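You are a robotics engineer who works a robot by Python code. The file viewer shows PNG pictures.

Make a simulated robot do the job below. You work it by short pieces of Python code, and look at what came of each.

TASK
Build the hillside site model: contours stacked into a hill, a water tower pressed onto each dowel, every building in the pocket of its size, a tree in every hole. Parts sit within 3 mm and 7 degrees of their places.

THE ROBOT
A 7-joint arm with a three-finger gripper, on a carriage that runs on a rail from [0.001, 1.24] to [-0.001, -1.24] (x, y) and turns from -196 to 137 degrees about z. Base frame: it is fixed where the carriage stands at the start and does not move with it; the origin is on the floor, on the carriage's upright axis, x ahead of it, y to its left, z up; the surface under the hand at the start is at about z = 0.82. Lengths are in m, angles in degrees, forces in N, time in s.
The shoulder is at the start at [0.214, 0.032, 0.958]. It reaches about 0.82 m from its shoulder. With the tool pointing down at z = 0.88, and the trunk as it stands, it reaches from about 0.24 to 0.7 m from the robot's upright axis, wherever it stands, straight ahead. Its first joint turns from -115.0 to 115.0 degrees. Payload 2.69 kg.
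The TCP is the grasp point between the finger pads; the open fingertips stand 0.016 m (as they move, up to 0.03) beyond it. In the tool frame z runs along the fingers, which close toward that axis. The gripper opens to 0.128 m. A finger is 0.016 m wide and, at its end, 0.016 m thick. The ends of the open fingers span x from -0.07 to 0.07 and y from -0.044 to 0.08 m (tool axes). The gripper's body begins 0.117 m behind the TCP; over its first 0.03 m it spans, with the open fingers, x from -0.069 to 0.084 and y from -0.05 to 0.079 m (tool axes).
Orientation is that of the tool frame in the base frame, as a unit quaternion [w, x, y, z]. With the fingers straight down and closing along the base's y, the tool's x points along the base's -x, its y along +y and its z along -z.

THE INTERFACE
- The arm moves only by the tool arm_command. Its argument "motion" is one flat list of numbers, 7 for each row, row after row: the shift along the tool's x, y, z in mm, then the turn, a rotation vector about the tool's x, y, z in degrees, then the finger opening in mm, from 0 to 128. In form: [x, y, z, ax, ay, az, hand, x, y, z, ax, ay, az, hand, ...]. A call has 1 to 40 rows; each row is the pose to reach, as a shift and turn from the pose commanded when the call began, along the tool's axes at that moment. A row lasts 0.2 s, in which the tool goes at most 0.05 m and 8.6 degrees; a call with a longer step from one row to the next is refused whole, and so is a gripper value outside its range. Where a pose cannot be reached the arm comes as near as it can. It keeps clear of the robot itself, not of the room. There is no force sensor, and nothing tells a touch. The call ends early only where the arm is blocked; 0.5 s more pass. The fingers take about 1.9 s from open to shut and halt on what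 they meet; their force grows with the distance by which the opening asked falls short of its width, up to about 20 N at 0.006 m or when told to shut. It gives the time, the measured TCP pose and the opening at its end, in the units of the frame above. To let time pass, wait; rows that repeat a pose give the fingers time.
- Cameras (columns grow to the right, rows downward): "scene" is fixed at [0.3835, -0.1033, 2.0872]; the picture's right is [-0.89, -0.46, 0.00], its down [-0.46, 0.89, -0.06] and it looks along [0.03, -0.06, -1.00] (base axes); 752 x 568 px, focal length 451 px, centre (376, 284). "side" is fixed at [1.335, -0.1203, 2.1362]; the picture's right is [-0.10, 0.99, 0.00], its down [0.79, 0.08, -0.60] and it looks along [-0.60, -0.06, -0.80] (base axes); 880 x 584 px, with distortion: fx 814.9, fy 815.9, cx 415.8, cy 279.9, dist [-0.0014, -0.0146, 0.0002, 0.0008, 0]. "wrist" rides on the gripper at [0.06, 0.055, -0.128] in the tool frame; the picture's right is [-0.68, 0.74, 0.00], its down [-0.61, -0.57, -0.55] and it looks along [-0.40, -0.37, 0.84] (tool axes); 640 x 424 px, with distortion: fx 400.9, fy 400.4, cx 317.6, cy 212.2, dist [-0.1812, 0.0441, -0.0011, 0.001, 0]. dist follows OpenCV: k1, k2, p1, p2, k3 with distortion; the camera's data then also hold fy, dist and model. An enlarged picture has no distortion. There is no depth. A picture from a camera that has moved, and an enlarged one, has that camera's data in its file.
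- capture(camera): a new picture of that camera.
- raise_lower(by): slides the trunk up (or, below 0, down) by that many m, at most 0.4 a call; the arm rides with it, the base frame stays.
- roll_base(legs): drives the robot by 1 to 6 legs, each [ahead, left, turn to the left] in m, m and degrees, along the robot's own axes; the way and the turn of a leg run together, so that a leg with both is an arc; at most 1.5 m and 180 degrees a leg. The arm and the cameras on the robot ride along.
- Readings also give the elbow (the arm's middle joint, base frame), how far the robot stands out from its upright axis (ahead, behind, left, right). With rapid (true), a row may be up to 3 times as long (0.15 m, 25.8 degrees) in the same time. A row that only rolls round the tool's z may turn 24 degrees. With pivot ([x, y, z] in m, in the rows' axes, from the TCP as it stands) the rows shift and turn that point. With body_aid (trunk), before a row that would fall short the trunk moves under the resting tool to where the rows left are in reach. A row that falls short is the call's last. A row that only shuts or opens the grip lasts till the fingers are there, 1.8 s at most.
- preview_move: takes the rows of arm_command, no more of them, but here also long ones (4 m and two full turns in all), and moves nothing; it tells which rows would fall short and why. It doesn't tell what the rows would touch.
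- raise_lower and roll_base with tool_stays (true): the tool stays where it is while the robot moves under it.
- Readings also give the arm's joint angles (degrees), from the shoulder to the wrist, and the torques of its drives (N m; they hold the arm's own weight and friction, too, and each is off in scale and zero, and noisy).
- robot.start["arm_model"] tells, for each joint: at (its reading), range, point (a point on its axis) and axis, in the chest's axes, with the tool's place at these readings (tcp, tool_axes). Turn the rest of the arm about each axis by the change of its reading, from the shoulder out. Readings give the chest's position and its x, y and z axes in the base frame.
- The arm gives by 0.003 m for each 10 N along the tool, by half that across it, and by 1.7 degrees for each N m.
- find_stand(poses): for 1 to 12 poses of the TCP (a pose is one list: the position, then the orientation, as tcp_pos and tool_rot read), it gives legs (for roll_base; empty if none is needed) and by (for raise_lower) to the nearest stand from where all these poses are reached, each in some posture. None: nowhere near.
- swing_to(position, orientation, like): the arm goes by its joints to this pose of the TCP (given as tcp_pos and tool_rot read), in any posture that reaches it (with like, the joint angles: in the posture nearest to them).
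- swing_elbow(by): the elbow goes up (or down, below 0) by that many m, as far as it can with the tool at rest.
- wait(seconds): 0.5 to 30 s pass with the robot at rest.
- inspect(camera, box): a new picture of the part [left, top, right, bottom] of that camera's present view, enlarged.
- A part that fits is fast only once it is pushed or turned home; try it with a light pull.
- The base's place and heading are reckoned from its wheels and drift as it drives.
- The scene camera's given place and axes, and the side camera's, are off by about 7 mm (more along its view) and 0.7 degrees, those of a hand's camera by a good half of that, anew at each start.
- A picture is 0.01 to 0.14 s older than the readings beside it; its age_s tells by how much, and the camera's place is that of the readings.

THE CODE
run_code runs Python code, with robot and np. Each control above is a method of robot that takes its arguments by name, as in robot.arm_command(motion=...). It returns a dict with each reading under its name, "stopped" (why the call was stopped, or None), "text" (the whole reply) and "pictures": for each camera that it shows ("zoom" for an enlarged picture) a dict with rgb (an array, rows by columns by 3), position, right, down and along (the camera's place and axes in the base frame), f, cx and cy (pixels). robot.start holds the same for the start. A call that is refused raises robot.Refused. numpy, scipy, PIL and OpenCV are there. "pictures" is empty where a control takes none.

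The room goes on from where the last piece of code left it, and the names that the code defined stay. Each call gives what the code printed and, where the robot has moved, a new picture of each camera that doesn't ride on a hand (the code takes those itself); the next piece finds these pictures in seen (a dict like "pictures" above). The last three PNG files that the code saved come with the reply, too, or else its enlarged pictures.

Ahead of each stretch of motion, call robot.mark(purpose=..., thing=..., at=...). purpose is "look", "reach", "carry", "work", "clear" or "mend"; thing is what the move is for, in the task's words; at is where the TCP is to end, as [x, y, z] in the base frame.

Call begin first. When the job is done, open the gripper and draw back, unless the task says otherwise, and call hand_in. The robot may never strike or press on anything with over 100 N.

Request:
begin()

```text
The code runs in /workdir/runs/start0.
time_s: 0.0
tcp_pos: [0.5735, 0.1431, 1.0441]
tool_rot: [0.0, 0.001, 1.0, 0.0]
gripper_width: 0.1281
joint angles: [-11.7, -5.4, 28.8, 41.7, -54.8, 141.1, -37.7]
joint torques: [-0.55, 0.01, -12.77, -4.89, 0.07, 0.1, 0.01]
elbow: [0.3765, 0.0818, 1.2162]
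trunk travel left (down, up): [-0.595, 0.395]
robot x, y, heading: [-0.0022, 0.0024, -0.3]
stands out: [0.655, 0.218, 1.45, 1.45]
chest position: [-0.0006, -0.0002, 0.9776]
chest axes: [[1.0, -0.0001, 0.0], [0.0001, 1.0, 0.0], [0.0, 0.0, 1.0]]
at 0 s; pictures: scene, side
```

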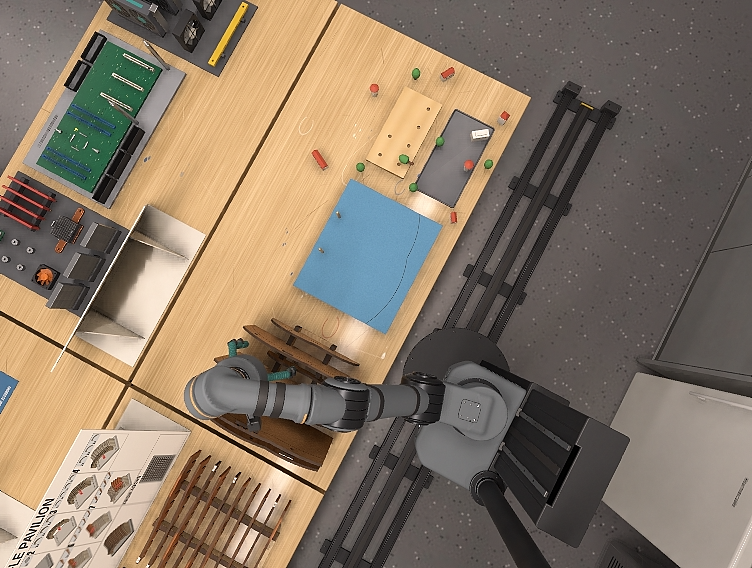

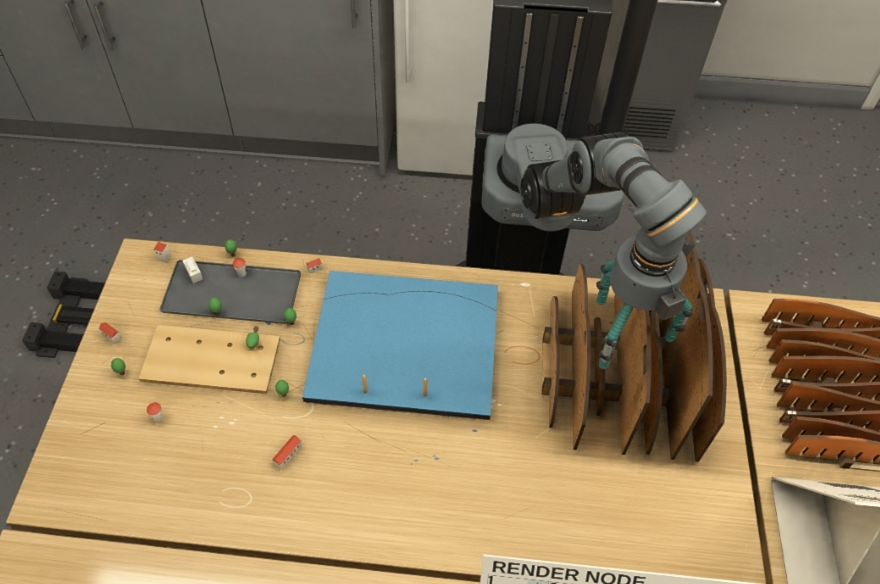

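```python
import os, json
from PIL import Image
print(os.getcwd(), os.listdir('.'))
print(robot.start.keys())
print(robot.start['arm_model'])
for k,v in robot.start['pictures'].items():
    print(k,{a:b for a,b in v.items() if a!='rgb'})
def save(p,name):
    Image.fromarray(np.asarray(p['rgb']).astype(np.uint8)).save(name)
def zoom(cam,box,name=None):
    r=robot.inspect(camera=cam,box=list(box))
    p=r['pictures']['zoom']
    if name: save(p,name)
    return p
z1=zoom('side',[520,220,760,480],'z1.png')
z2=zoom('side',[80,220,340,480],'z2.png')
z3=zoom('side',[290,250,520,440],'z3.png')
print({a:b for a,b in z1.items() if a!='rgb'}, z1['rgb'].shape)
```

```text
/workdir/runs/start0 ['now.json', '.link', '.new', '.mark', '.shown', 'printed.txt', 'pics']
dict_keys(['stopped', 'text', 'time_s', 'tcp_pos', 'tool_rot', 'gripper_width', 'joint angles', 'joint torques', 'elbow', 'trunk travel left (down, up)', 'robot x, y, heading', 'stands out', 'chest position', 'chest axes', 'pictures', 'arm_model'])
{'at': [-11.66, -5.39, 28.81, 41.7, -54.76, 141.07, -37.66], 'range': [[-112.0, 112.0], [-135.0, 135.0], [-18.0, 155.0], [2.0, 147.0], [-164.0, 164.0], [-164.0, 164.0], [-172.0, 172.0]], 'point': [[0.06, 0.0, -0.1], [0.2138, 0.0317, -0.02], [0.2138, 0.0317, 0.0], [0.3755, 0.0813, 0.2347], [0.4315, 0.0985, 0.2927], [0.5744, 0.1423, 0.3456], [0.5744, 0.1423, 0.2756]], 'axis': [[0.0, 0.0, -1.0], [0.0, 0.0, -1.0], [-0.2932, 0.956, 0.0], [-0.2932, 0.956, 0.0], [0.9013, 0.2764, 0.3336], [0.5298, 0.6852, -0.4998], [0.0005, 0.0001, -1.0]], 'slides': [False, False, False, False, False, False, False], 'tcp': [0.5745, 0.1423, 0.0656], 'tool_axes': [[-1.0, 0.0008, -0.0005], [0.0008, 1.0, 0.0001], [0.0005, 0.0001, -1.0]]}
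scene {'position': array([ 0.3835, -0.1033,  2.0872]), 'right': array([-0.8874, -0.4609,  0.    ]), 'down': array([-0.46  ,  0.8857, -0.0627]), 'along': array([ 0.0289, -0.0556, -0.998 ]), 'f': 451.2, 'cx': 376.0, 'cy': 284.0, 'age_s': 0.118}
wrist {'position': array([0.5152, 0.1977, 1.171 ]), 'right': array([6.769e-01, 7.361e-01, 1.000e-04]), 'down': array([ 0.615 , -0.5655,  0.5495]), 'along': array([ 0.4046, -0.3719, -0.8355]), 'f': 400.9, 'cx': 317.6, 'cy': 212.2, 'fy': 400.4, 'dist': array([-0.1812,  0.0441, -0.0011,  0.001 ,  0.    ]), 'model': 'radial', 'age_s': 0.107}
side {'position': array([ 1.335 , -0.1203,  2.1362]), 'right': array([-0.1033,  0.9946,  0.    ]), 'down': array([ 0.7936,  0.0824, -0.6029]), 'along': array([-0.5996, -0.0623, -0.7979]), 'f': 814.9, 'cx': 415.8, 'cy': 279.9, 'fy': 815.9, 'dist': array([-0.0014, -0.0146,  0.0002,  0.0008,  0.    ]), 'model': 'radial', 'age_s': 0.1}
{'position': array([ 1.335 , -0.1203,  2.1362]), 'right': array([-0.1033,  0.9946,  0.    ]), 'down': array([ 0.7936,  0.0824, -0.6029]), 'along': array([-0.5996, -0.0623, -0.7979]), 'f': 1820.6, 'cx': -60.8, 'cy': 133.6, 'age_s': 0.1} (580, 880, 3)
at 0 s; pictures: z1.png, z2.png, z3.png
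```

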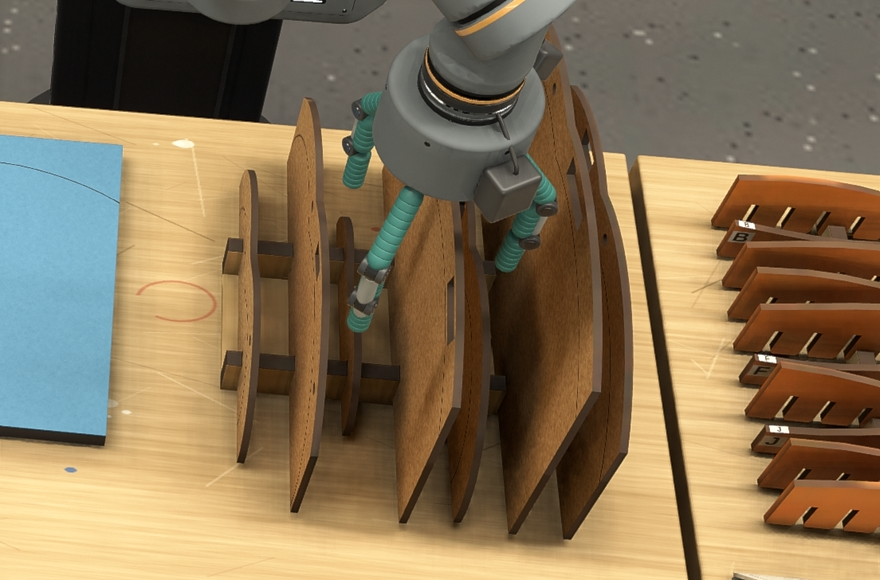

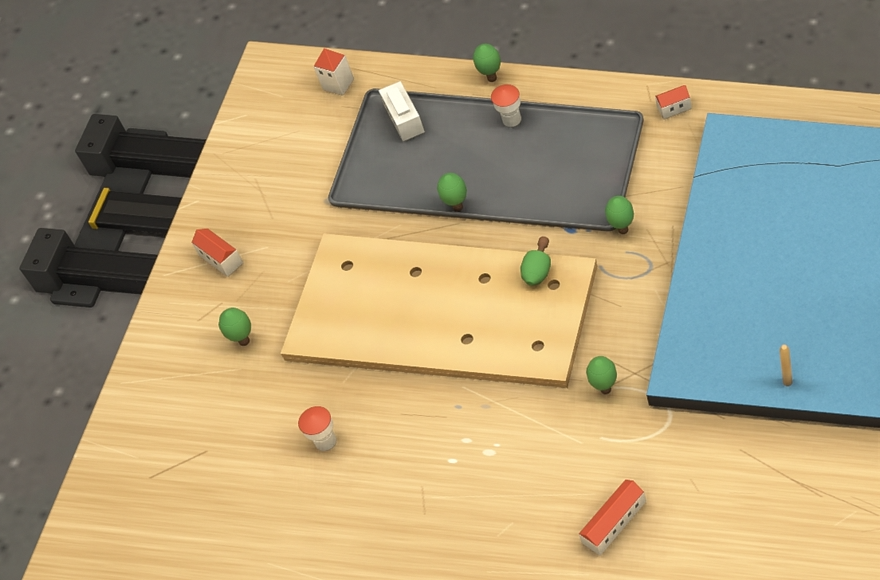

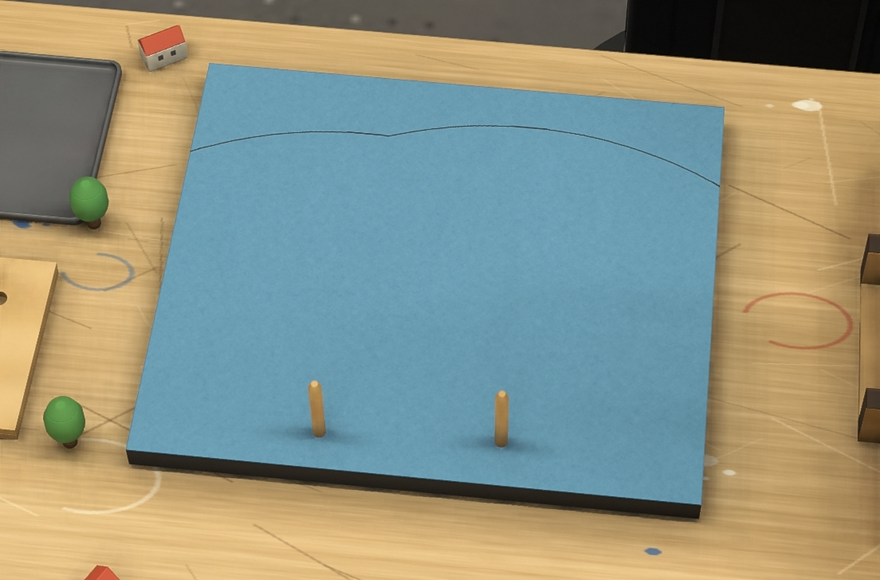

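```python
s1=zoom('scene',[200,290,380,490],'z1.png')
s2=zoom('scene',[300,50,540,240],'z2.png')
w0=robot.capture(camera='wrist')['pictures']['wrist']; save(w0,'z3.png')
```

```text
at 0 s; pictures: z1.png, z2.png, z3.png
```

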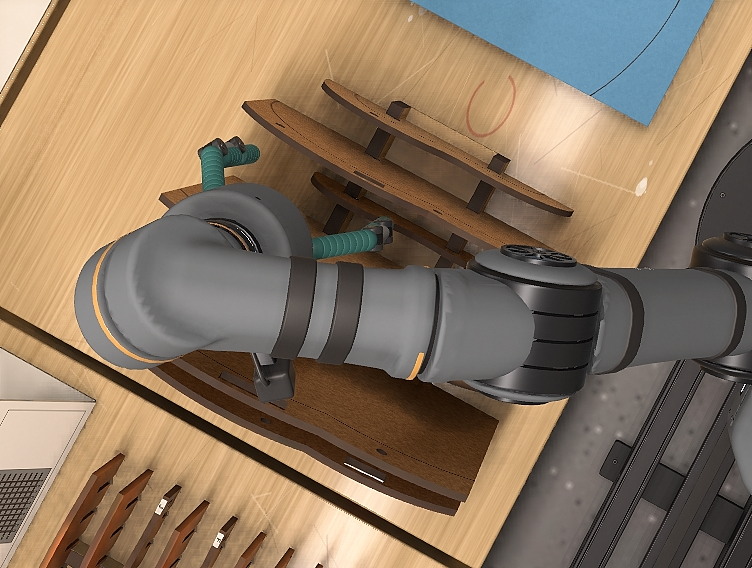

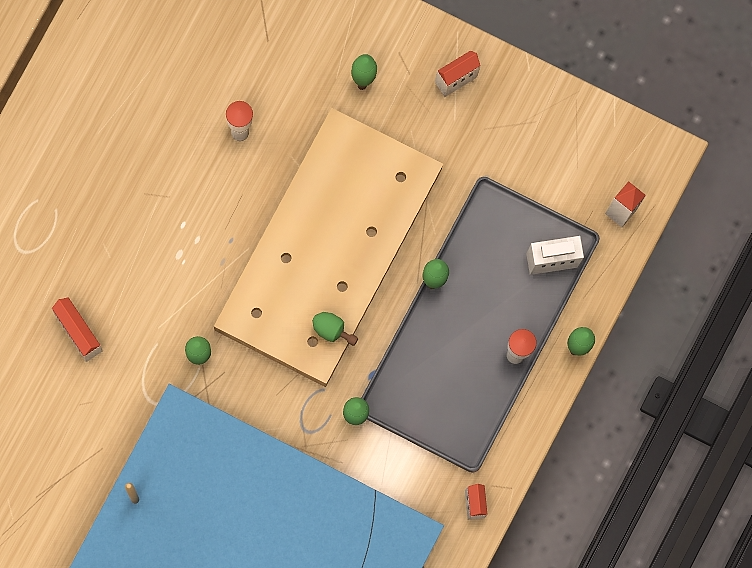

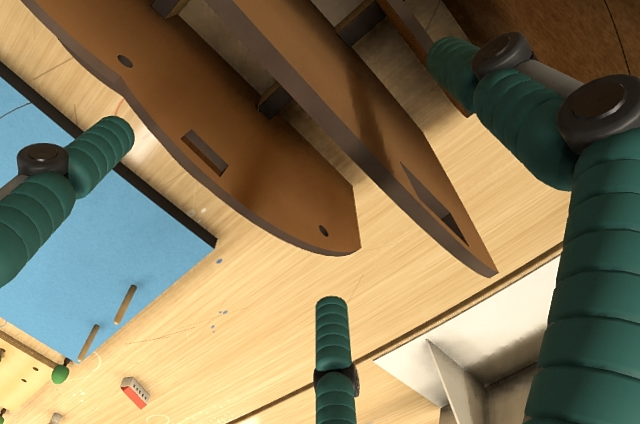

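```python
a=zoom('side',[530,250,680,350],'z1.png')
b=zoom('side',[530,345,730,475],'z2.png')
c=zoom('side',[620,220,770,330],'z3.png')
```

```text
at 0 s; pictures: z1.png, z2.png, z3.png
```

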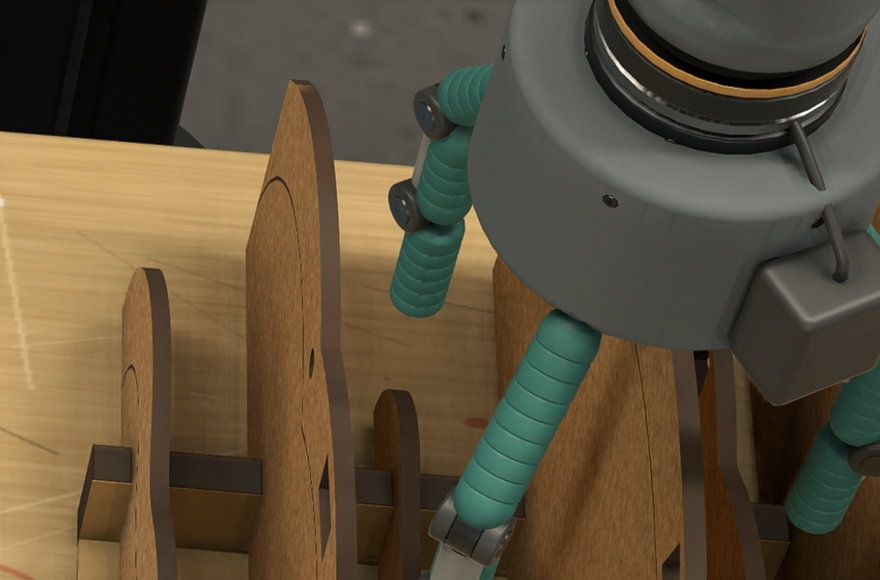

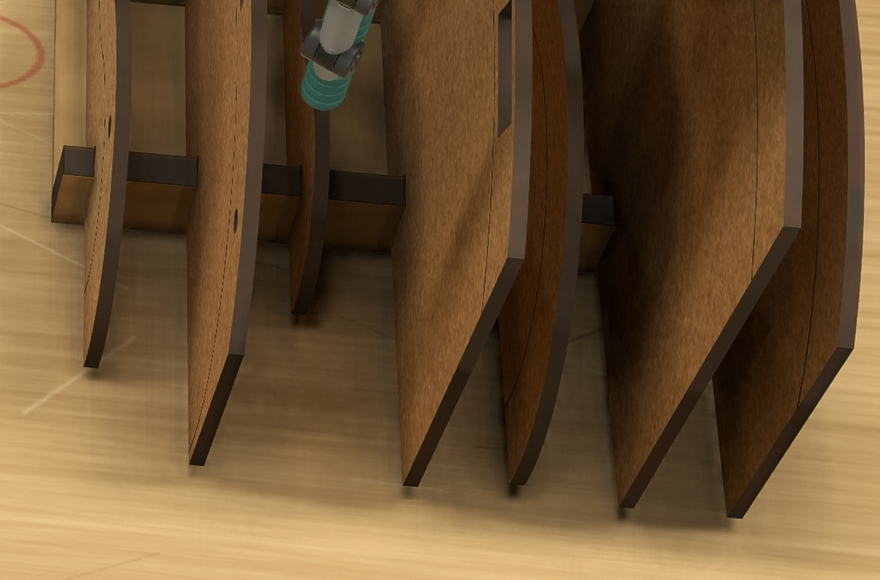

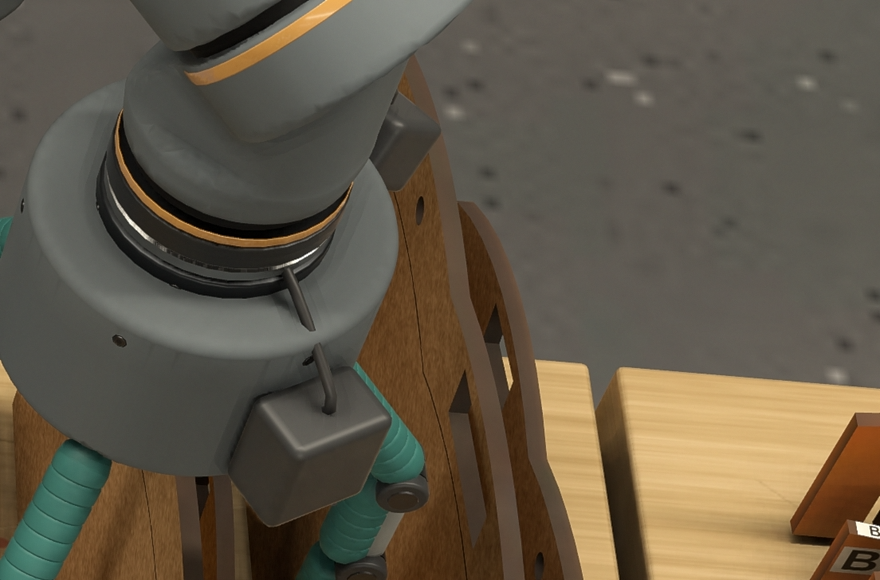

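```python
src = r'''
import numpy as np, cv2
from PIL import Image, ImageDraw
from scipy.spatial.transform import Rotation as Rot
from scipy.optimize import least_squares
np.set_printoptions(precision=4, suppress=True, linewidth=160)
def camR(p):
    R=np.array([p['right'],p['down'],p['along']],float).T
    u,s,vt=np.linalg.svd(R); return u@vt
def K(p): return np.array([[p['f'],0,p['cx']],[0,p.get('fy',p['f']),p['cy']],[0,0,1.]])
def D(p): return np.array(p.get('dist',np.zeros(5)),float)
def ray(p,uv):
    n=cv2.undistortPointsIter(np.array([[uv]],float),K(p),D(p),None,None,(3,50,1e-9))[0,0]
    d=camR(p)@np.array([n[0],n[1],1.]); return np.array(p['position'],float),d/np.linalg.norm(d)
def proj(p,X):
    X=np.atleast_2d(np.array(X,float)); Xc=(X-np.array(p['position']))@camR(p)
    return cv2.projectPoints(Xc,np.zeros(3),np.zeros(3),K(p),D(p))[0][:,0]
def onz(p,uv,z):
    o,d=ray(p,uv); return o+d*(z-o[2])/d[2]
def onplane(p,uv,P0,n):
    o,d=ray(p,uv); return o+d*((np.array(P0)-o)@n)/(d@n)
def tri(obs):
    A=np.zeros((3,3));b=np.zeros(3);rs=[]
    for p,uv in obs:
        o,d=ray(p,uv);M=np.eye(3)-np.outer(d,d);A+=M;b+=M@o;rs.append((o,M))
    X=np.linalg.solve(A,b); return X,[round(float(np.linalg.norm(M@(X-o)))*1000,1) for o,M in rs]
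def q2R(q): return Rot.from_quat([q[1],q[2],q[3],q[0]]).as_matrix()
def R2q(R):
    q=Rot.from_matrix(R).as_quat(); return [float(q[3]),float(q[0]),float(q[1]),float(q[2])]
'''
open('h.py','w').write(src); exec(src)
s3=zoom('scene',[280,170,460,340],'z1.png')
print(s3['rgb'].shape)
a2=zoom('side',[345,360,445,410],'z2.png')
s4=zoom('scene',[290,200,370,265],'z3.png')
```

```text
(568, 752, 3)
at 0 s; pictures: z1.png, z2.png, z3.png
```

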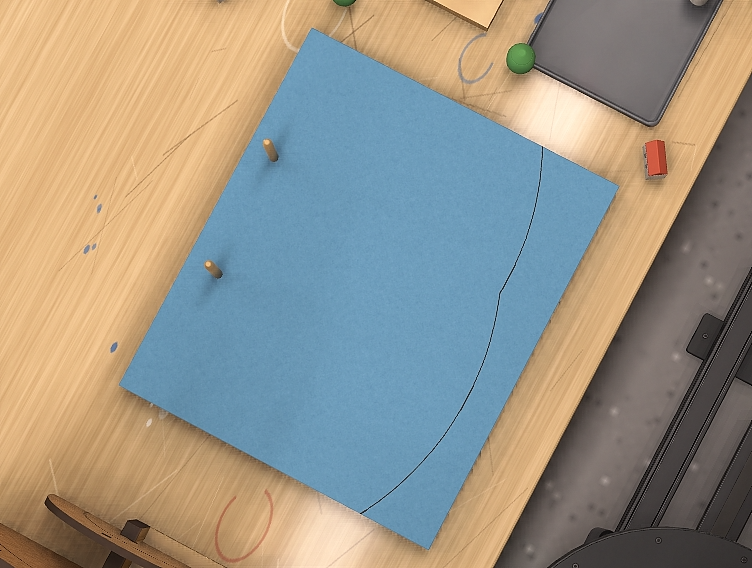

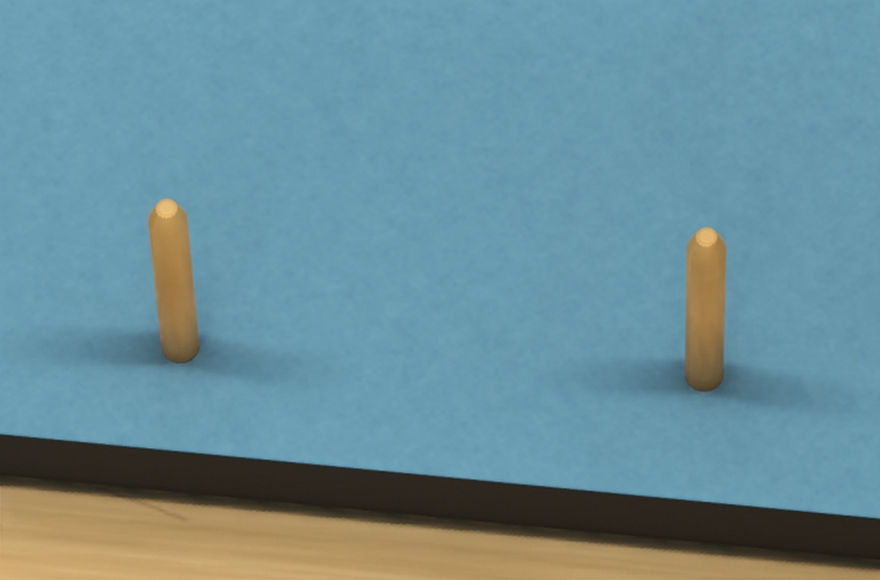

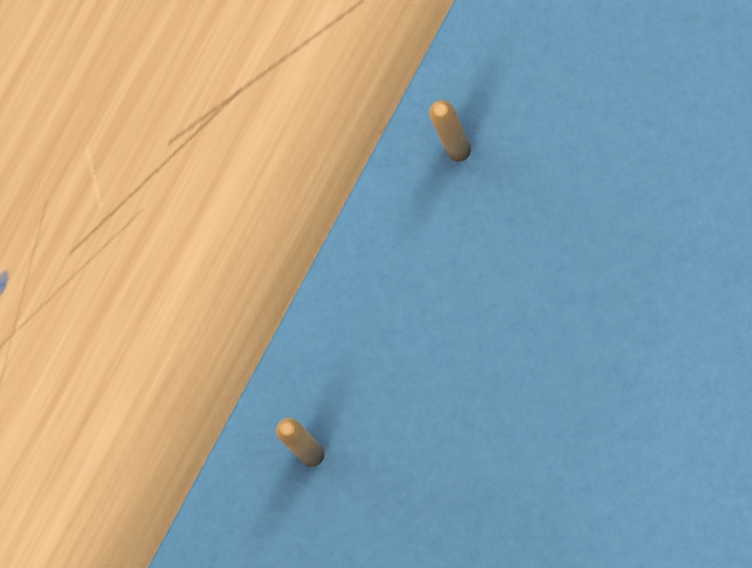

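```python
for nm,o in dict(
 c_backL=[(z3,(127,450)),(s3,(312,28))],
 c_backR=[(z3,(702,505)),(s3,(119,384))],
 c_frontR=[(z3,(724,107)),(s3,(429,549))],
 c_frontL=[(z3,(209,64)),(s3,(619,186))],
 cusp=[(z3,(389,136)),(s3,(499,293))],
 d1top=[(a2,(166.5,208.5)),(s4,(440,109))],
 d2top=[(a2,(706.5,237)),(s4,(287,428))],
 d1bot=[(a2,(181,347)),(s4,(459,149))],
 d2bot=[(a2,(704,376)),(s4,(312,454))],
 d1top_w=[(a2,(166.5,208.5)),(s4,(440,109)),(w0,(97,326))],
 d2top_w=[(a2,(706.5,237)),(s4,(287,428)),(w0,(133,287))],
 backR_w=[(z3,(702,505)),(s3,(119,384)),(w0,(214,249))],
 ).items():
    print(nm,*tri(o))
# contour bottom back corners (in picture b), on z=0.825
for uv in [(85,367),(98,367),(190,465),(204,465),(292,314),(306,314),(404,486),(418,486),(508,485),(522,485),(619,507),(633,507),(727,517),(742,517)]:
    print(uv,onz(b,uv,0.825))
print('rack',onz(b,(52,222),0.82),onz(a,(78,540),0.82))
print('table edge',onz(z1,(0,101),0.82),onz(z1,(625,153),0.82),onz(z2,(248,42),0.82))
```

```text
c_backL [ 0.6259 -0.4082  0.8056] [4.2, 4.2]
c_backR [ 0.6285 -0.0603  0.8072] [3.4, 3.4]
c_frontR [ 0.3302 -0.0588  0.8048] [2.3, 2.3]
c_frontL [ 0.3281 -0.4083  0.8035] [3.9, 3.9]
cusp [ 0.3773 -0.2788  0.8058] [3.2, 3.2]
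d1top [ 0.6034 -0.2934  0.8656] [3.4, 3.4]
d2top [ 0.5989 -0.1827  0.8656] [3.0, 3.0]
d1bot [ 0.6024 -0.2937  0.8064] [3.6, 3.6]
d2bot [ 0.5981 -0.1828  0.8065] [3.0, 3.0]
d1top_w [ 0.604  -0.2931  0.8477] [9.2, 6.9, 9.5]
d2top_w [ 0.5992 -0.181   0.8511] [7.3, 6.0, 7.8]
backR_w [ 0.6336 -0.0632  0.8301] [8.2, 9.5, 7.1]
(85, 367) [0.6512 0.0468 0.825 ]
(98, 367) [0.6506 0.052  0.825 ]
(190, 465) [0.6899 0.0884 0.825 ]
(204, 465) [0.6893 0.0939 0.825 ]
(292, 314) [0.6185 0.1305 0.825 ]
(306, 314) [0.6179 0.1362 0.825 ]
(404, 486) [0.6902 0.1722 0.825 ]
(418, 486) [0.6896 0.1777 0.825 ]
(508, 485) [0.6855 0.213  0.825 ]
(522, 485) [0.6849 0.2185 0.825 ]
(619, 507) [0.6904 0.2558 0.825 ]
(633, 507) [0.6899 0.2613 0.825 ]
(727, 517) [0.6903 0.2976 0.825 ]
(742, 517) [0.6897 0.3035 0.825 ]
rack [0.5831 0.0334 0.82  ] [0.4712 0.0338 0.82  ]
table edge [ 0.3027 -0.1714  0.82  ] [0.3039 0.3923 0.82  ] [ 0.3016 -0.8458  0.82  ]
at 0 s; pictures: none, as the robot has not moved
```

```python
import time, pickle
def mosaic(cam,boxes):
    return [zoom(cam,bx) for bx in boxes]
t0=time.time()
side_m=mosaic('side',[[x,y,x+220,y+146] for y in (220,340,438) for x in (0,180,360,540,660)])
scene_m=mosaic('scene',[[x,y,x+150,y+113] for y in (0,95,190,285,380) for x in (130,260,390)])
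print(time.time()-t0)
X0,X1,Y0,Y1,RES=0.25,0.95,-0.9,0.42,0.0005
def ortho(pics,z,x0=X0,x1=X1,y0=Y0,y1=Y1,res=RES,fix=None):
    xs=np.arange(x0,x1,res); ys=np.arange(y0,y1,res)
    YY,XX=np.meshgrid(ys,xs)
    P=np.stack([XX.ravel(),YY.ravel(),np.full(XX.size,z)],1)
    out=np.zeros(XX.shape+(3,),np.uint8); best=np.full(XX.shape,-1.)
    for p in pics:
        q=fix(p) if fix else p
        Xc=(P-q['position'])@camR(q)
        xn=Xc[:,0]/Xc[:,2]; yn=Xc[:,1]/Xc[:,2]
        d=D(q); r2=xn*xn+yn*yn
        k=1+d[0]*r2+d[1]*r2*r2
        xd=xn*k+2*d[2]*xn*yn+d[3]*(r2+2*xn*xn); yd=yn*k+d[2]*(r2+2*yn*yn)+2*d[3]*xn*yn
        u=(xd*q['f']+q['cx']).reshape(XX.shape).astype(np.float32); v=(yd*q.get('fy',q['f'])+q['cy']).reshape(XX.shape).astype(np.float32)
        h,w=p['rgb'].shape[:2]
        m=np.minimum(np.minimum(u,w-1-u),np.minimum(v,h-1-v)); m[(Xc[:,2]<=0).reshape(XX.shape)]=-1
        im=cv2.remap(np.asarray(p['rgb']).astype(np.uint8),u,v,cv2.INTER_LINEAR)
        s=(m>best)&(m>=0); out[s]=im[s]; best[s]=m[s]
    return out
oa=ortho(side_m,0.82); ob=ortho(scene_m,0.82)
Image.fromarray(oa).resize((1320,700)).save('z1.png'); Image.fromarray(ob).resize((1320,700)).save('z2.png')
```

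```text
38.44153022766113
at 0 s; pictures: z1.png, z2.png
```

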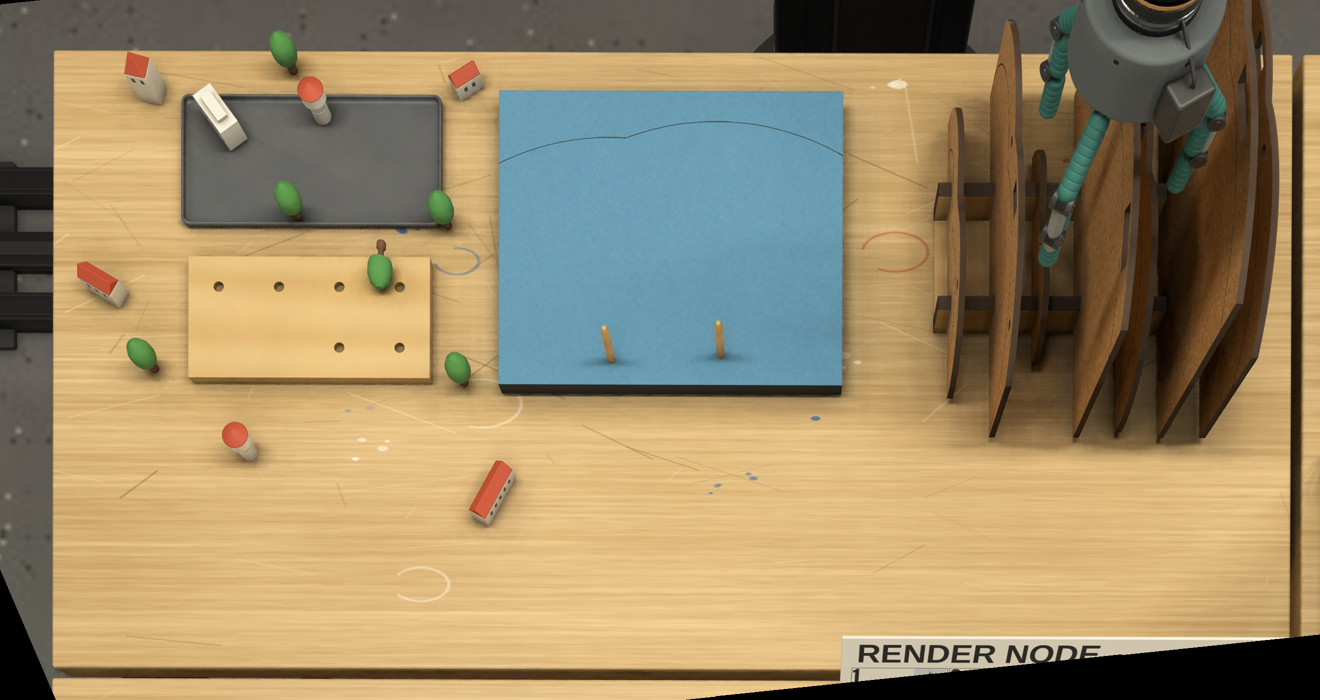

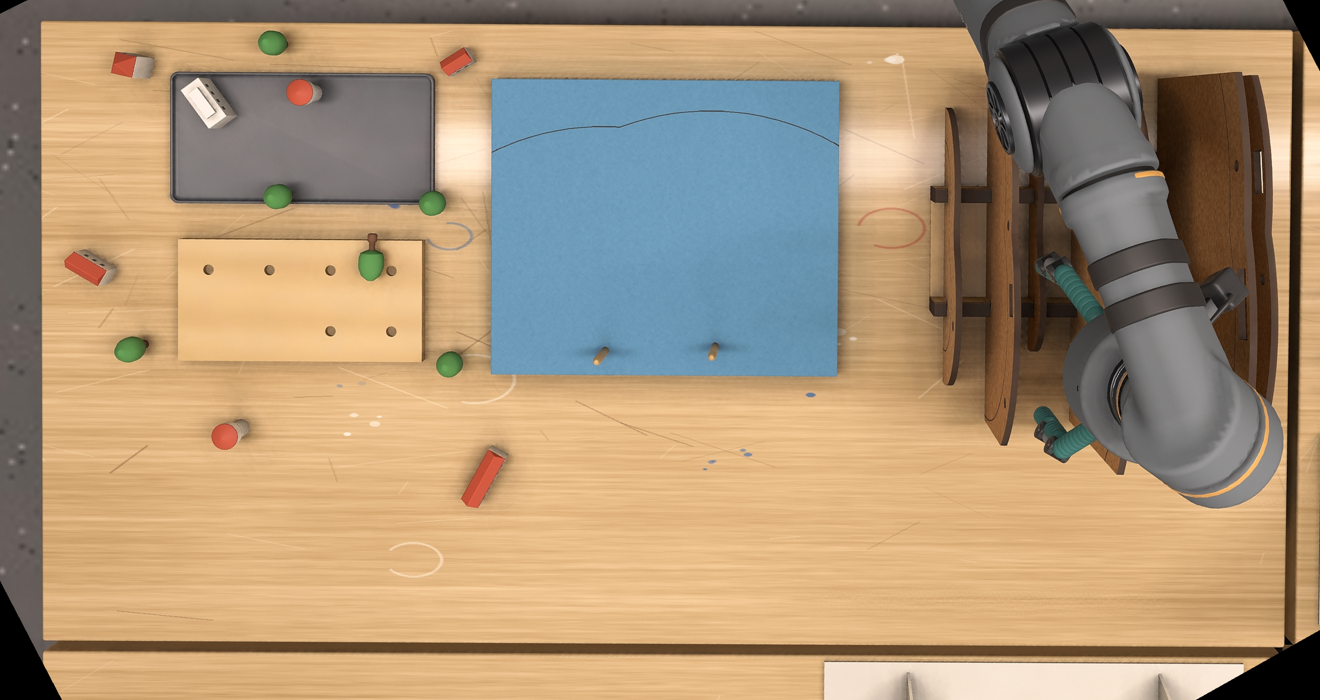

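```python
def hp(im,s1=1.5,s2=8):
    g=cv2.cvtColor(im,cv2.COLOR_RGB2GRAY).astype(np.float32)+5
    g=np.log(g); return cv2.GaussianBlur(g,(0,0),s1)-cv2.GaussianBlur(g,(0,0),s2)
ha,hb=hp(oa),hp(ob)
def subpix(r):
    _,mx,_,(j,i)=cv2.minMaxLoc(r)
    if i<=0 or j<=0 or i>=r.shape[0]-1 or j>=r.shape[1]-1: return None
    dx=(r[i,j+1]-r[i,j-1])/2; dy=(r[i+1,j]-r[i-1,j])/2
    H=np.array([[r[i,j+1]+r[i,j-1]-2*r[i,j],(r[i+1,j+1]+r[i-1,j-1]-r[i+1,j-1]-r[i-1,j+1])/4],[0,r[i+1,j]+r[i-1,j]-2*r[i,j]]]); H[1,0]=H[0,1]
    try: d=-np.linalg.solve(H,[dx,dy])
    except: return None
    if np.abs(d).max()>1.5: return None
    return j+d[0],i+d[1],mx,np.linalg.eigvalsh(-H)[0]
# marks on the bare table (pixels of the half-size side ortho)
marks=[(897,85),(905,130),(895,252),(815,418),(750,476),(715,488),(422,584),(362,440),(382,448),(355,459),(348,411),(138,484),(340,495),(500,415),(620,447),(660,465),(900,558),(170,640),(120,217),(113,340),(465,260),(856,362),(700,75),(1000,560),(1100,520),(1200,560),(700,600),(280,570),(560,560)]
TM=[]
for (u,v) in marks:
    u*=2;v*=2;h=36
    if v-h<0: continue
    T=ha[v-h:v+h,u-h:u+h]; v0=max(v-h-80,0);u0=u-h-40
    S=hb[v0:v+h-20,u0:u+h+20]
    r=cv2.matchTemplate(S,T,cv2.TM_CCOEFF_NORMED); s=subpix(r)
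    if s is None: continue
    du=u0+s[0]+h-u; dv=v0+s[1]+h-v
    print(u//2,v//2,round(du/2,2),round(dv/2,2),round(s[2],2),round(s[3],4))
    if s[2]>0.6: TM.append(([X0+v*RES,Y0+u*RES,0.82],[X0+(v+dv)*RES,Y0+(u+du)*RES,0.82],s[3]))
g1=zoom('side',[580,240,730,380],'z1.png')
g2=zoom('scene',[210,325,310,400],'z2.png')
r=robot.inspect(camera='wrist',box=[0,0,640,424]); wz=r['pictures']['zoom']; save(wz,'z3.png'); print({a:b for a,b in wz.items() if a!='rgb'},wz['rgb'].shape)
```

```text
897 85 -2.85 -24.88 0.99 0.0242
905 130 -2.97 -24.46 0.97 0.0815
895 252 -3.7 -23.81 0.97 0.009
815 418 -4.94 -23.33 0.61 0.0151
750 476 -5.47 -23.7 0.99 0.0304
715 488 -5.61 -23.83 0.99 0.0288
422 584 -7.45 -24.63 0.99 0.0089
362 440 -7.99 -24.68 0.98 0.0177
382 448 -7.89 -24.64 0.99 0.0229
355 459 -8.07 -24.7 0.98 0.0142
348 411 -8.18 -24.82 0.95 0.0227
138 484 -9.89 -25.15 0.99 0.0194
340 495 -8.09 -24.68 0.98 0.0386
500 415 -1.6 -14.36 0.24 0.004
620 447 -6.09 -24.02 1.0 0.0104
660 465 -5.94 -23.94 0.99 0.0149
900 558 -5.06 -23.55 0.99 0.011
170 640 -8.98 -25.28 0.96 0.0051
120 217 -11.36 -26.48 0.99 0.0239
113 340 -10.74 -25.7 0.38 0.0174
465 260 -7.22 -24.98 0.98 0.0408
856 362 -4.74 -23.52 0.97 0.0404
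700 75 3.74 -25.53 0.82 0.0003
1000 560 -4.63 -23.35 0.98 0.0004
1100 520 -5.27 -23.02 0.98 0.0013
1200 560 -4.14 -22.93 0.99 0.0009
700 600 -5.75 -24.06 0.99 0.0004
280 570 -8.42 -24.94 0.99 0.0011
560 560 -6.6 -24.33 0.99 0.0006
{'position': array([0.5152, 0.1977, 1.171 ]), 'right': array([0.6769, 0.7361, 0.0001]), 'down': array([ 0.615 , -0.5655,  0.5495]), 'along': array([ 0.4046, -0.3719, -0.8355]), 'f': 333.9, 'cx': 318.6, 'cy': 210.2, 'age_s': 0.107} (422, 640, 3)
at 0 s; pictures: z1.png, z2.png, z3.png
```

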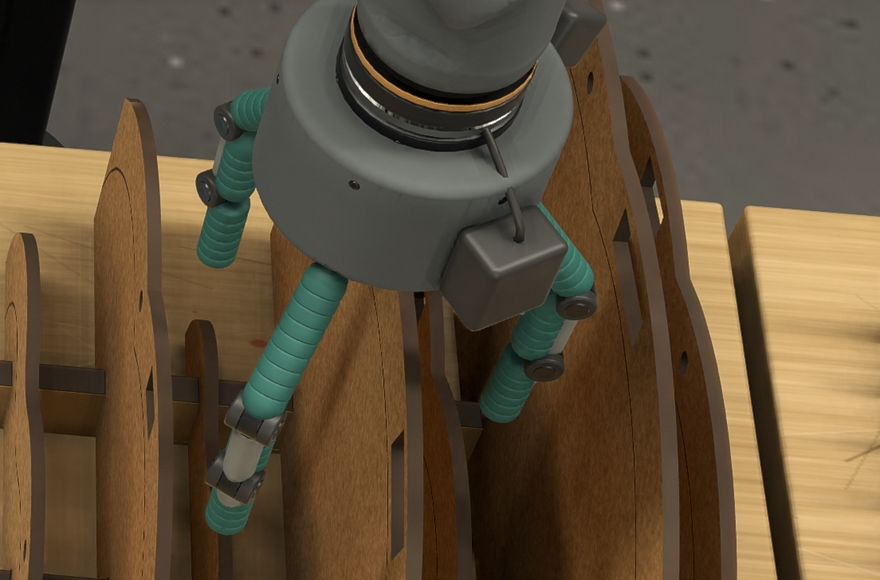

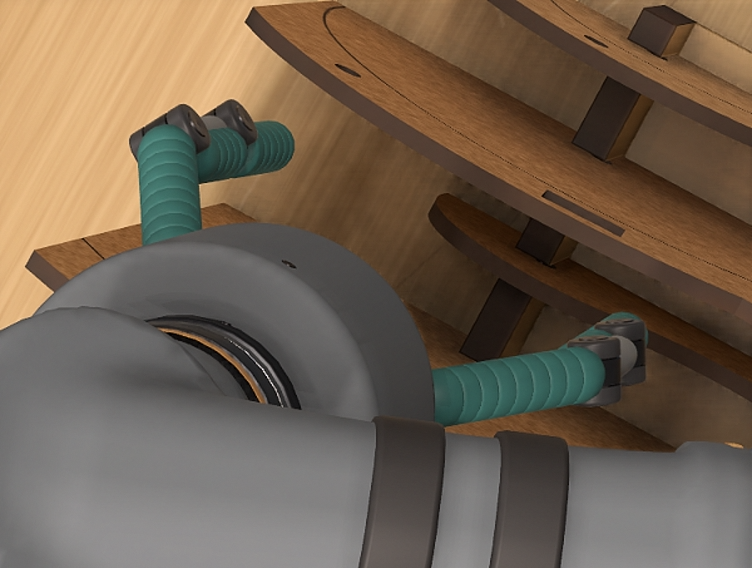

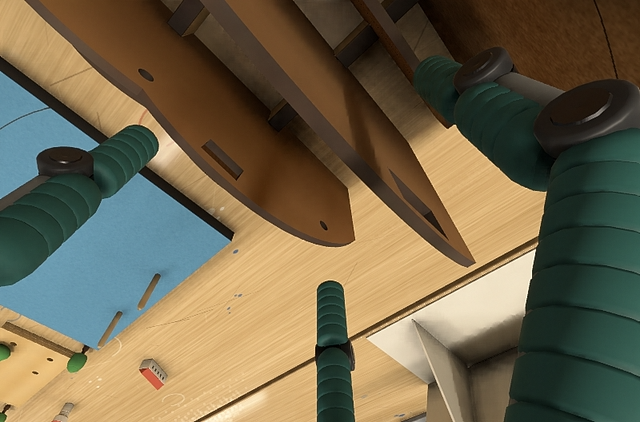

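```python
wa=zoom('wrist',[40,220,260,370],'z1.png')
wb=zoom('wrist',[170,120,510,345],'z2.png')
wc=zoom('wrist',[0,40,230,200],'z3.png')
```

```text
at 0 s; pictures: z1.png, z2.png, z3.png
```

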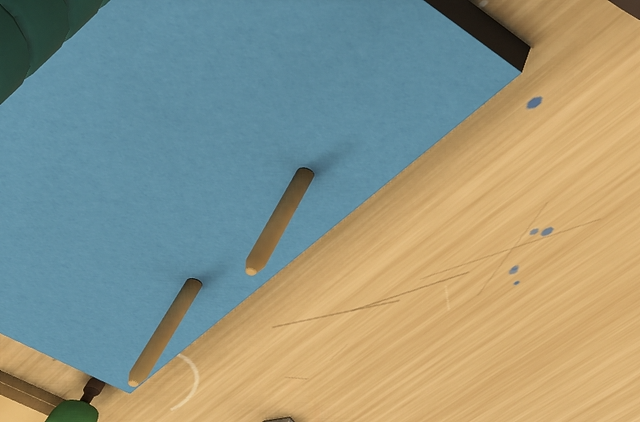

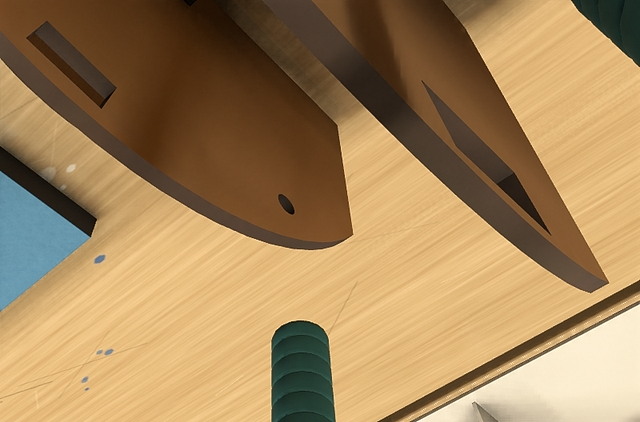

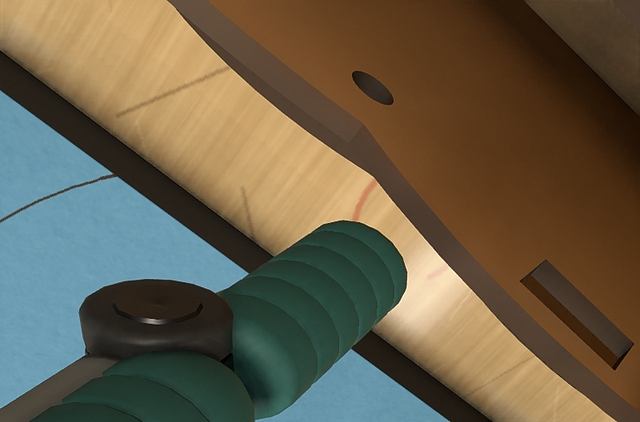

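```python
wd=zoom('wrist',[400,0,640,170],'z1.png')
we=zoom('wrist',[240,280,440,424],'z2.png')
sb=zoom('side',[630,320,740,395],'z3.png')
```

```text
at 0 s; pictures: z1.png, z2.png, z3.png
```

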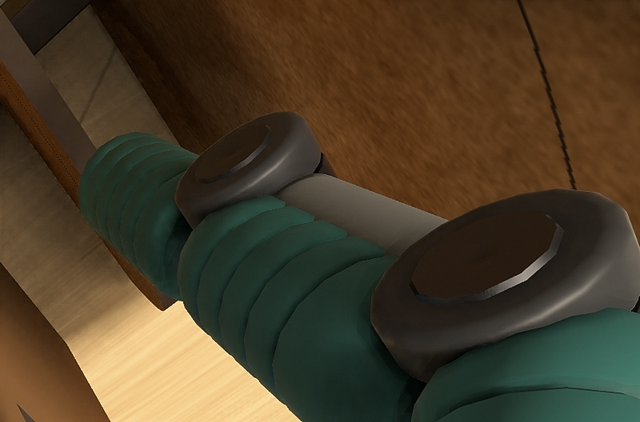

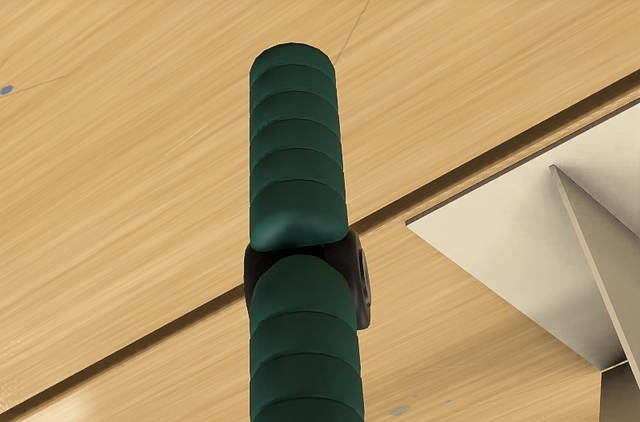

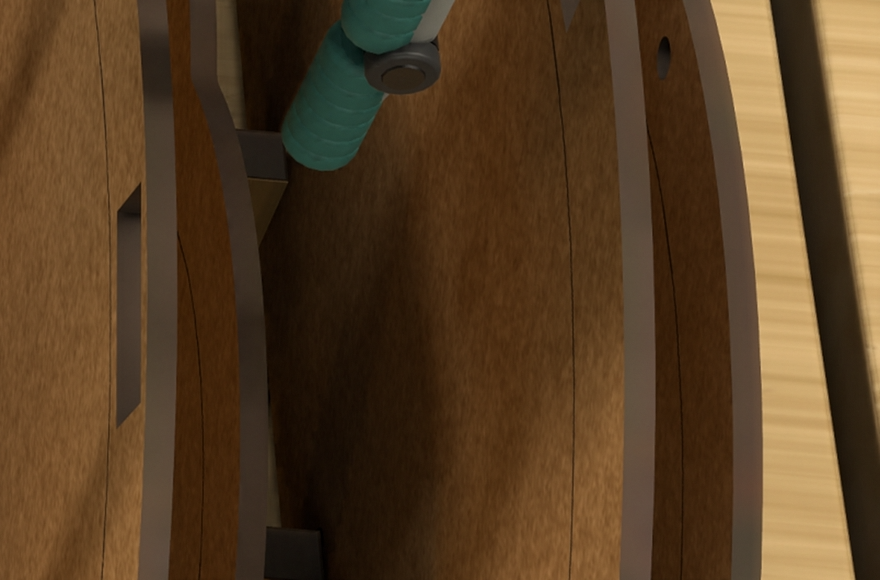

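```python
src2 = r'''
from scipy.sparse import lil_matrix
CAL={'side':np.zeros(6),'scene':np.zeros(6),'wrist':np.zeros(6)}   # rotvec (camera axes), shift (camera axes)
STAND={0:np.zeros(3)}
def tag(p,cam,st=None,stand=0):
    p['cam']=cam; p['stand']=stand
    if st is not None: p['tcp']=np.array(st['tcp_pos'],float); p['R']=q2R(st['tool_rot']); p['w']=st['gripper_width']
    p['_R']=camR(p); return p
def standT(s,ref):
    # true = Rz(s[2]) (read - ref) + ref + (s0,s1,0)
    Rz=Rot.from_rotvec([0,0,s[2]]).as_matrix(); return Rz, ref-Rz@ref+np.array([s[0],s[1],0])
def fix(p,cal=None):
    c=(cal or CAL)[p['cam']]; R=p['_R']
    R2=R@Rot.from_rotvec(c[:3]).as_matrix(); o=np.array(p['position'])+R@c[3:]
    q=dict(p); q['position']=o; q['right'],q['down'],q['along']=R2.T; return q
def pj(q,X):
    R=np.array([q['right'],q['down'],q['along']]).T
    Xc=(np.atleast_2d(X)-q['position'])@R
    xn=Xc[:,0]/Xc[:,2]; yn=Xc[:,1]/Xc[:,2]
    d=D(q); r2=xn*xn+yn*yn; k=1+d[0]*r2+d[1]*r2*r2
    xd=xn*k+2*d[2]*xn*yn+d[3]*(r2+2*xn*xn); yd=yn*k+d[2]*(r2+2*yn*yn)+2*d[3]*xn*yn
    return np.stack([xd*q['f']+q['cx'],yd*q.get('fy',q['f'])+q['cy']],1)
'''
open('h2.py','w').write(src2); exec(src2)
st0=robot.start
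for p in [z1,z2,z3,a,b,c,a2,g1,sb]+side_m+[st0['pictures']['side']]: tag(p,'side',st0)
for p in [s1,s2,s3,s4,g2]+scene_m+[st0['pictures']['scene']]: tag(p,'scene',st0)
for p in [w0,wz,wa,wb,wc,wd,we]: tag(p,'wrist',st0)
SIDE0=dict(side_m[0]); SIDE0.update(f=2000.,cx=0.,cy=0.); SCENE0=dict(scene_m[0]); SCENE0.update(f=2000.,cx=0.,cy=0.)
def so(u,v): return (SIDE0,pj(SIDE0,np.array([X0+v*0.001,Y0+u*0.001,0.82]))[0])
def co(u,v): return (SCENE0,pj(SCENE0,np.array([X0+v*0.001,Y0+u*0.001,0.82]))[0])
# points: name -> (kind, obs list [(pic,uv,sigma)])
PTS={}
for i,(A_,B_,q_) in enumerate(TM):
    if q_>0.005: PTS['t%d'%i]=('table',[(SIDE0,pj(SIDE0,np.array(A_))[0],0.4),(SCENE0,pj(SCENE0,np.array(B_))[0],0.4)])
PTS['spot']=('table',[(z3,(653,551.5),1),(s3,(114,347),1),(wa,(534.5,102.5),1),(wb,(99.5,259),1)])
PTS['spot2']=('table',[so(753.5,478.3)+(1.5,),(s3,(87,249.5),1),(wa,(547,231),1)])
PTS['spot3']=('table',[so(717.5,485.5)+(1.5,),(s3,(99,208),1),(wa,(513.5,270),1)])
PTS['bBL']=('base',[(z3,(127,450),1),(s3,(312,28),1),(wa,(131,392.5),1)])
PTS['bBR']=('base',[(z3,(702,505),1),(s3,(119,384),1),(wa,(522.5,72),1)])
PTS['bFR']=('base',[(z3,(724,107),1),(s3,(429,549),1)])
PTS['bFL']=('base',[(z3,(209,64),1),(s3,(619,186),1)])
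PTS['bcusp']=('base',[(z3,(389,136),1.5),(s3,(499,293),1.5)])
PTS['bR']=('base',[(z3,(720,186),1),(s3,(360,513.5),1),(wc,(116,176),2)])
PTS['d1']=('free',[(a2,(166.5,208.5),1),(s4,(440,109),1),(wa,(133.5,384),1)])
PTS['d2']=('free',[(a2,(706.5,237),1),(s4,(287,428),1),(wa,(251.5,272),1)])
PTS['p2cornerP']=('free',[(b,(244,355),1.5),(g2,(246,22),1.5),(wb,(353,235),1.5)])
PTS['p4cornerP']=('free',[(b,(523,259),1.5),(g2,(25,266),1.5),(wb,(609,283),1.5)])
PTS['p4cornerM']=('free',[(b,(508,258),1.5),(g2,(34,250),1.5),(wb,(591,293),1.5)])
PTS['p2cuspP']=('free',[(a,(341,351),2),(wc,(362,122),2)])
PTS['p2cuspM']=('free',[(a,(322,350),2),(wc,(345,141),3)])
# gripper caps: (pic,uv,sigma,finger angle,joint,side)
GO=[(wd,(232,151),3,90,0,-1),(wd,(487,255),5,90,1,-1),(wc,(157,299),2,-30,0,1),(we,(365,273),2,210,0,-1),
    (g1,(544,369),1.5,90,0,1),(g1,(577,307),1.5,90,1,1),(sb,(403,74),1.5,90,0,1),(a,(402,207),1.5,-30,0,-1),(a,(427,112),1.5,-30,1,-1),
    (g2,(199,125),1.5,210,1,1),(g2,(245,121),1.5,210,0,1)]
del PTS['p2cuspM']
def runBA(PTS,GO,verbose=True):
    names=list(PTS); x0=[np.zeros(18),[0.82,0.835],[0.08,-0.02,0.08,-0.05,0.011,0.011]]
    for n in names: x0.append(tri([(fix(o[0]),o[1]) for o in PTS[n][1]])[0])
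    x0=np.concatenate(x0)
    def unpack(x): return {'side':x[0:6],'scene':x[6:12],'wrist':x[12:18]}
    def res(x,rep=False):
        cal=unpack(x); zt,zb=x[18:20]; g=x[20:26]; out=[]; cache={}
        def F(p):
            if id(p) not in cache: cache[id(p)]=fix(p,cal)
            return cache[id(p)]
        for k,(sr,st) in dict(side=(0.5,0.005),scene=(0.5,0.005),wrist=(0.3,0.003)).items():
            out+=list(cal[k][:3]/np.radians(sr)); out+=list(cal[k][3:]/np.array([st,st,2*st]))
        out.append((zt-0.82)/0.005)
        for i,n in enumerate(names):
            X=x[26+3*i:29+3*i]; kind,obs=PTS[n]
            if kind=='table': out.append((X[2]-zt)/0.0001)
            if kind=='base': out.append((X[2]-zb)/0.0001)
            es=[]
            for p,uv,s in obs:
                e=pj(F(p),X)[0]-uv; out+=list(e/s); es.append(np.round(e,1))
            if rep and not n.startswith('t'): print(n,X,*es)
        for p,uv,s,ph,j,sd in GO:
            ph=np.radians(ph); u=np.array([np.cos(ph),np.sin(ph),0]); t=np.array([-np.sin(ph),np.cos(ph),0])
            X=p['tcp']+p['R']@(g[2*j]*u+sd*g[4+j]*t+np.array([0,0,g[2*j+1]]))
            e=pj(F(p),X)[0]-uv; out+=list(e/s)
            if rep: print('cap',p['cam'],np.round(e,1))
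        return np.array(out)
    r=least_squares(res,x0,x_scale=0.001,loss='soft_l1',f_scale=2)
    C=np.linalg.inv(r.jac.T@r.jac); sd=np.sqrt(np.diag(C))
    if verbose:
        res(r.x,True)
        for i,k in enumerate(['side','scene','wrist']): print(k,np.degrees(r.x[6*i:6*i+3]),r.x[6*i+3:6*i+6]*1000,'sd',np.degrees(sd[6*i:6*i+3]),sd[6*i+3:6*i+6]*1000)
        print('z',r.x[18:20],sd[18:20],'g',r.x[20:26],sd[20:26],'cost',r.cost,len(r.fun)-len(r.x))
        for n in ['d1','d2']: i=names.index(n); print(n,'sd',sd[26+3*i:29+3*i]*1000)
    return unpack(r.x),{n:r.x[26+3*i:29+3*i] for i,n in enumerate(names)},r.x[18:26]
cal,P3,ex=runBA(PTS,GO); CAL.update(cal)
```

```text
spot [ 0.667  -0.0837  0.82  ] [ 0.  -0.4] [-0.2  0.3] [-0.2  0.2] [0.2 0.3]
spot2 [ 0.7269 -0.146   0.82  ] [ 0.1 -0.8] [-0.3  0.2] [-0.1  0.3]
spot3 [ 0.7344 -0.1821  0.82  ] [ 0.1 -0.5] [0.2 0.2] [0.1 0.4]
bBL [ 0.6433 -0.3978  0.8393] [-0.1 -0.4] [-0.7  0.3] [-0.2  0.3]
bBR [ 0.6443 -0.0581  0.8394] [-0.8  0.1] [-0.7  1.1] [-0.1 -0.1]
bFR [ 0.3539 -0.0579  0.8394] [-0.4  0.1] [-0.1  0.5]
bFL [ 0.3537 -0.3978  0.8394] [ 0.  -0.3] [-0.2 -0.1]
bcusp [ 0.4001 -0.2721  0.8394] [-0.1  0.4] [0.3 0.3]
bR [ 0.4173 -0.0577  0.8394] [-0.4  0.6] [0.3 0.1] [ 0.2 -1.1]
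d1 [ 0.6198 -0.2863  0.8961] [-0.3 -0.3] [-0.4  0.1] [ 0.2 -0.3]
d2 [ 0.6151 -0.1782  0.8961] [-0.3 -0.2] [-0.6  0.1] [-0.1 -0.5]
p2cornerP [0.6896 0.0948 0.9238] [-0.6 -0.5] [-0.9 -0.2] [-0.1 -0.9]
p4cornerP [0.6901 0.178  1.0156] [ 0.5 -0.2] [-0.2 -0.4] [-0.3 -0.1]
p4cornerM [0.6901 0.1724 1.0156] [-0.5 -0.5] [-0.6 -0.3] [ 0.2 -0.5]
p2cuspP [0.4898 0.0954 0.9693] [-1.  -2.1] [ 1.4 -0.2]
cap wrist [-0.4 -1.4]
cap wrist [ 1.6 -1. ]
cap wrist [0.2 1.6]
cap wrist [-0.9  0.4]
cap side [0.6 1.8]
cap side [0.3 0.4]
cap side [ 0.3 -0.6]
cap side [-0.2  0.6]
cap side [-0.1  0.3]
cap scene [0.1 1.1]
cap scene [ 1.4 -0.4]
side [-0.1227 -0.0451 -0.0477] [ 1.2499 -5.2737 -6.0945] sd [0.0685 0.0864 0.0833] [2.5192 2.4207 7.1346]
scene [ 0.2509 -0.978  -0.2032] [-0.9415 -0.6591  5.6016] sd [0.0738 0.099  0.1041] [2.2963 1.8598 5.8123]
wrist [-0.3867  0.0826 -0.0351] [7.8308 0.0017 5.0422] sd [0.0978 0.1014 0.0948] [0.3313 1.6967 2.5136]
z [0.82   0.8394] [0.0036 0.0036] g [ 0.0789 -0.0237  0.0797 -0.067   0.0091  0.0096] [0.0005 0.0031 0.0007 0.0033 0.0002 0.0008] cost 15.417951743402831 103
d1 sd [0.8834 2.3784 3.3795]
d2 sd [0.7176 1.7872 3.3709]
at 0 s; pictures: none, as the robot has not moved
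```

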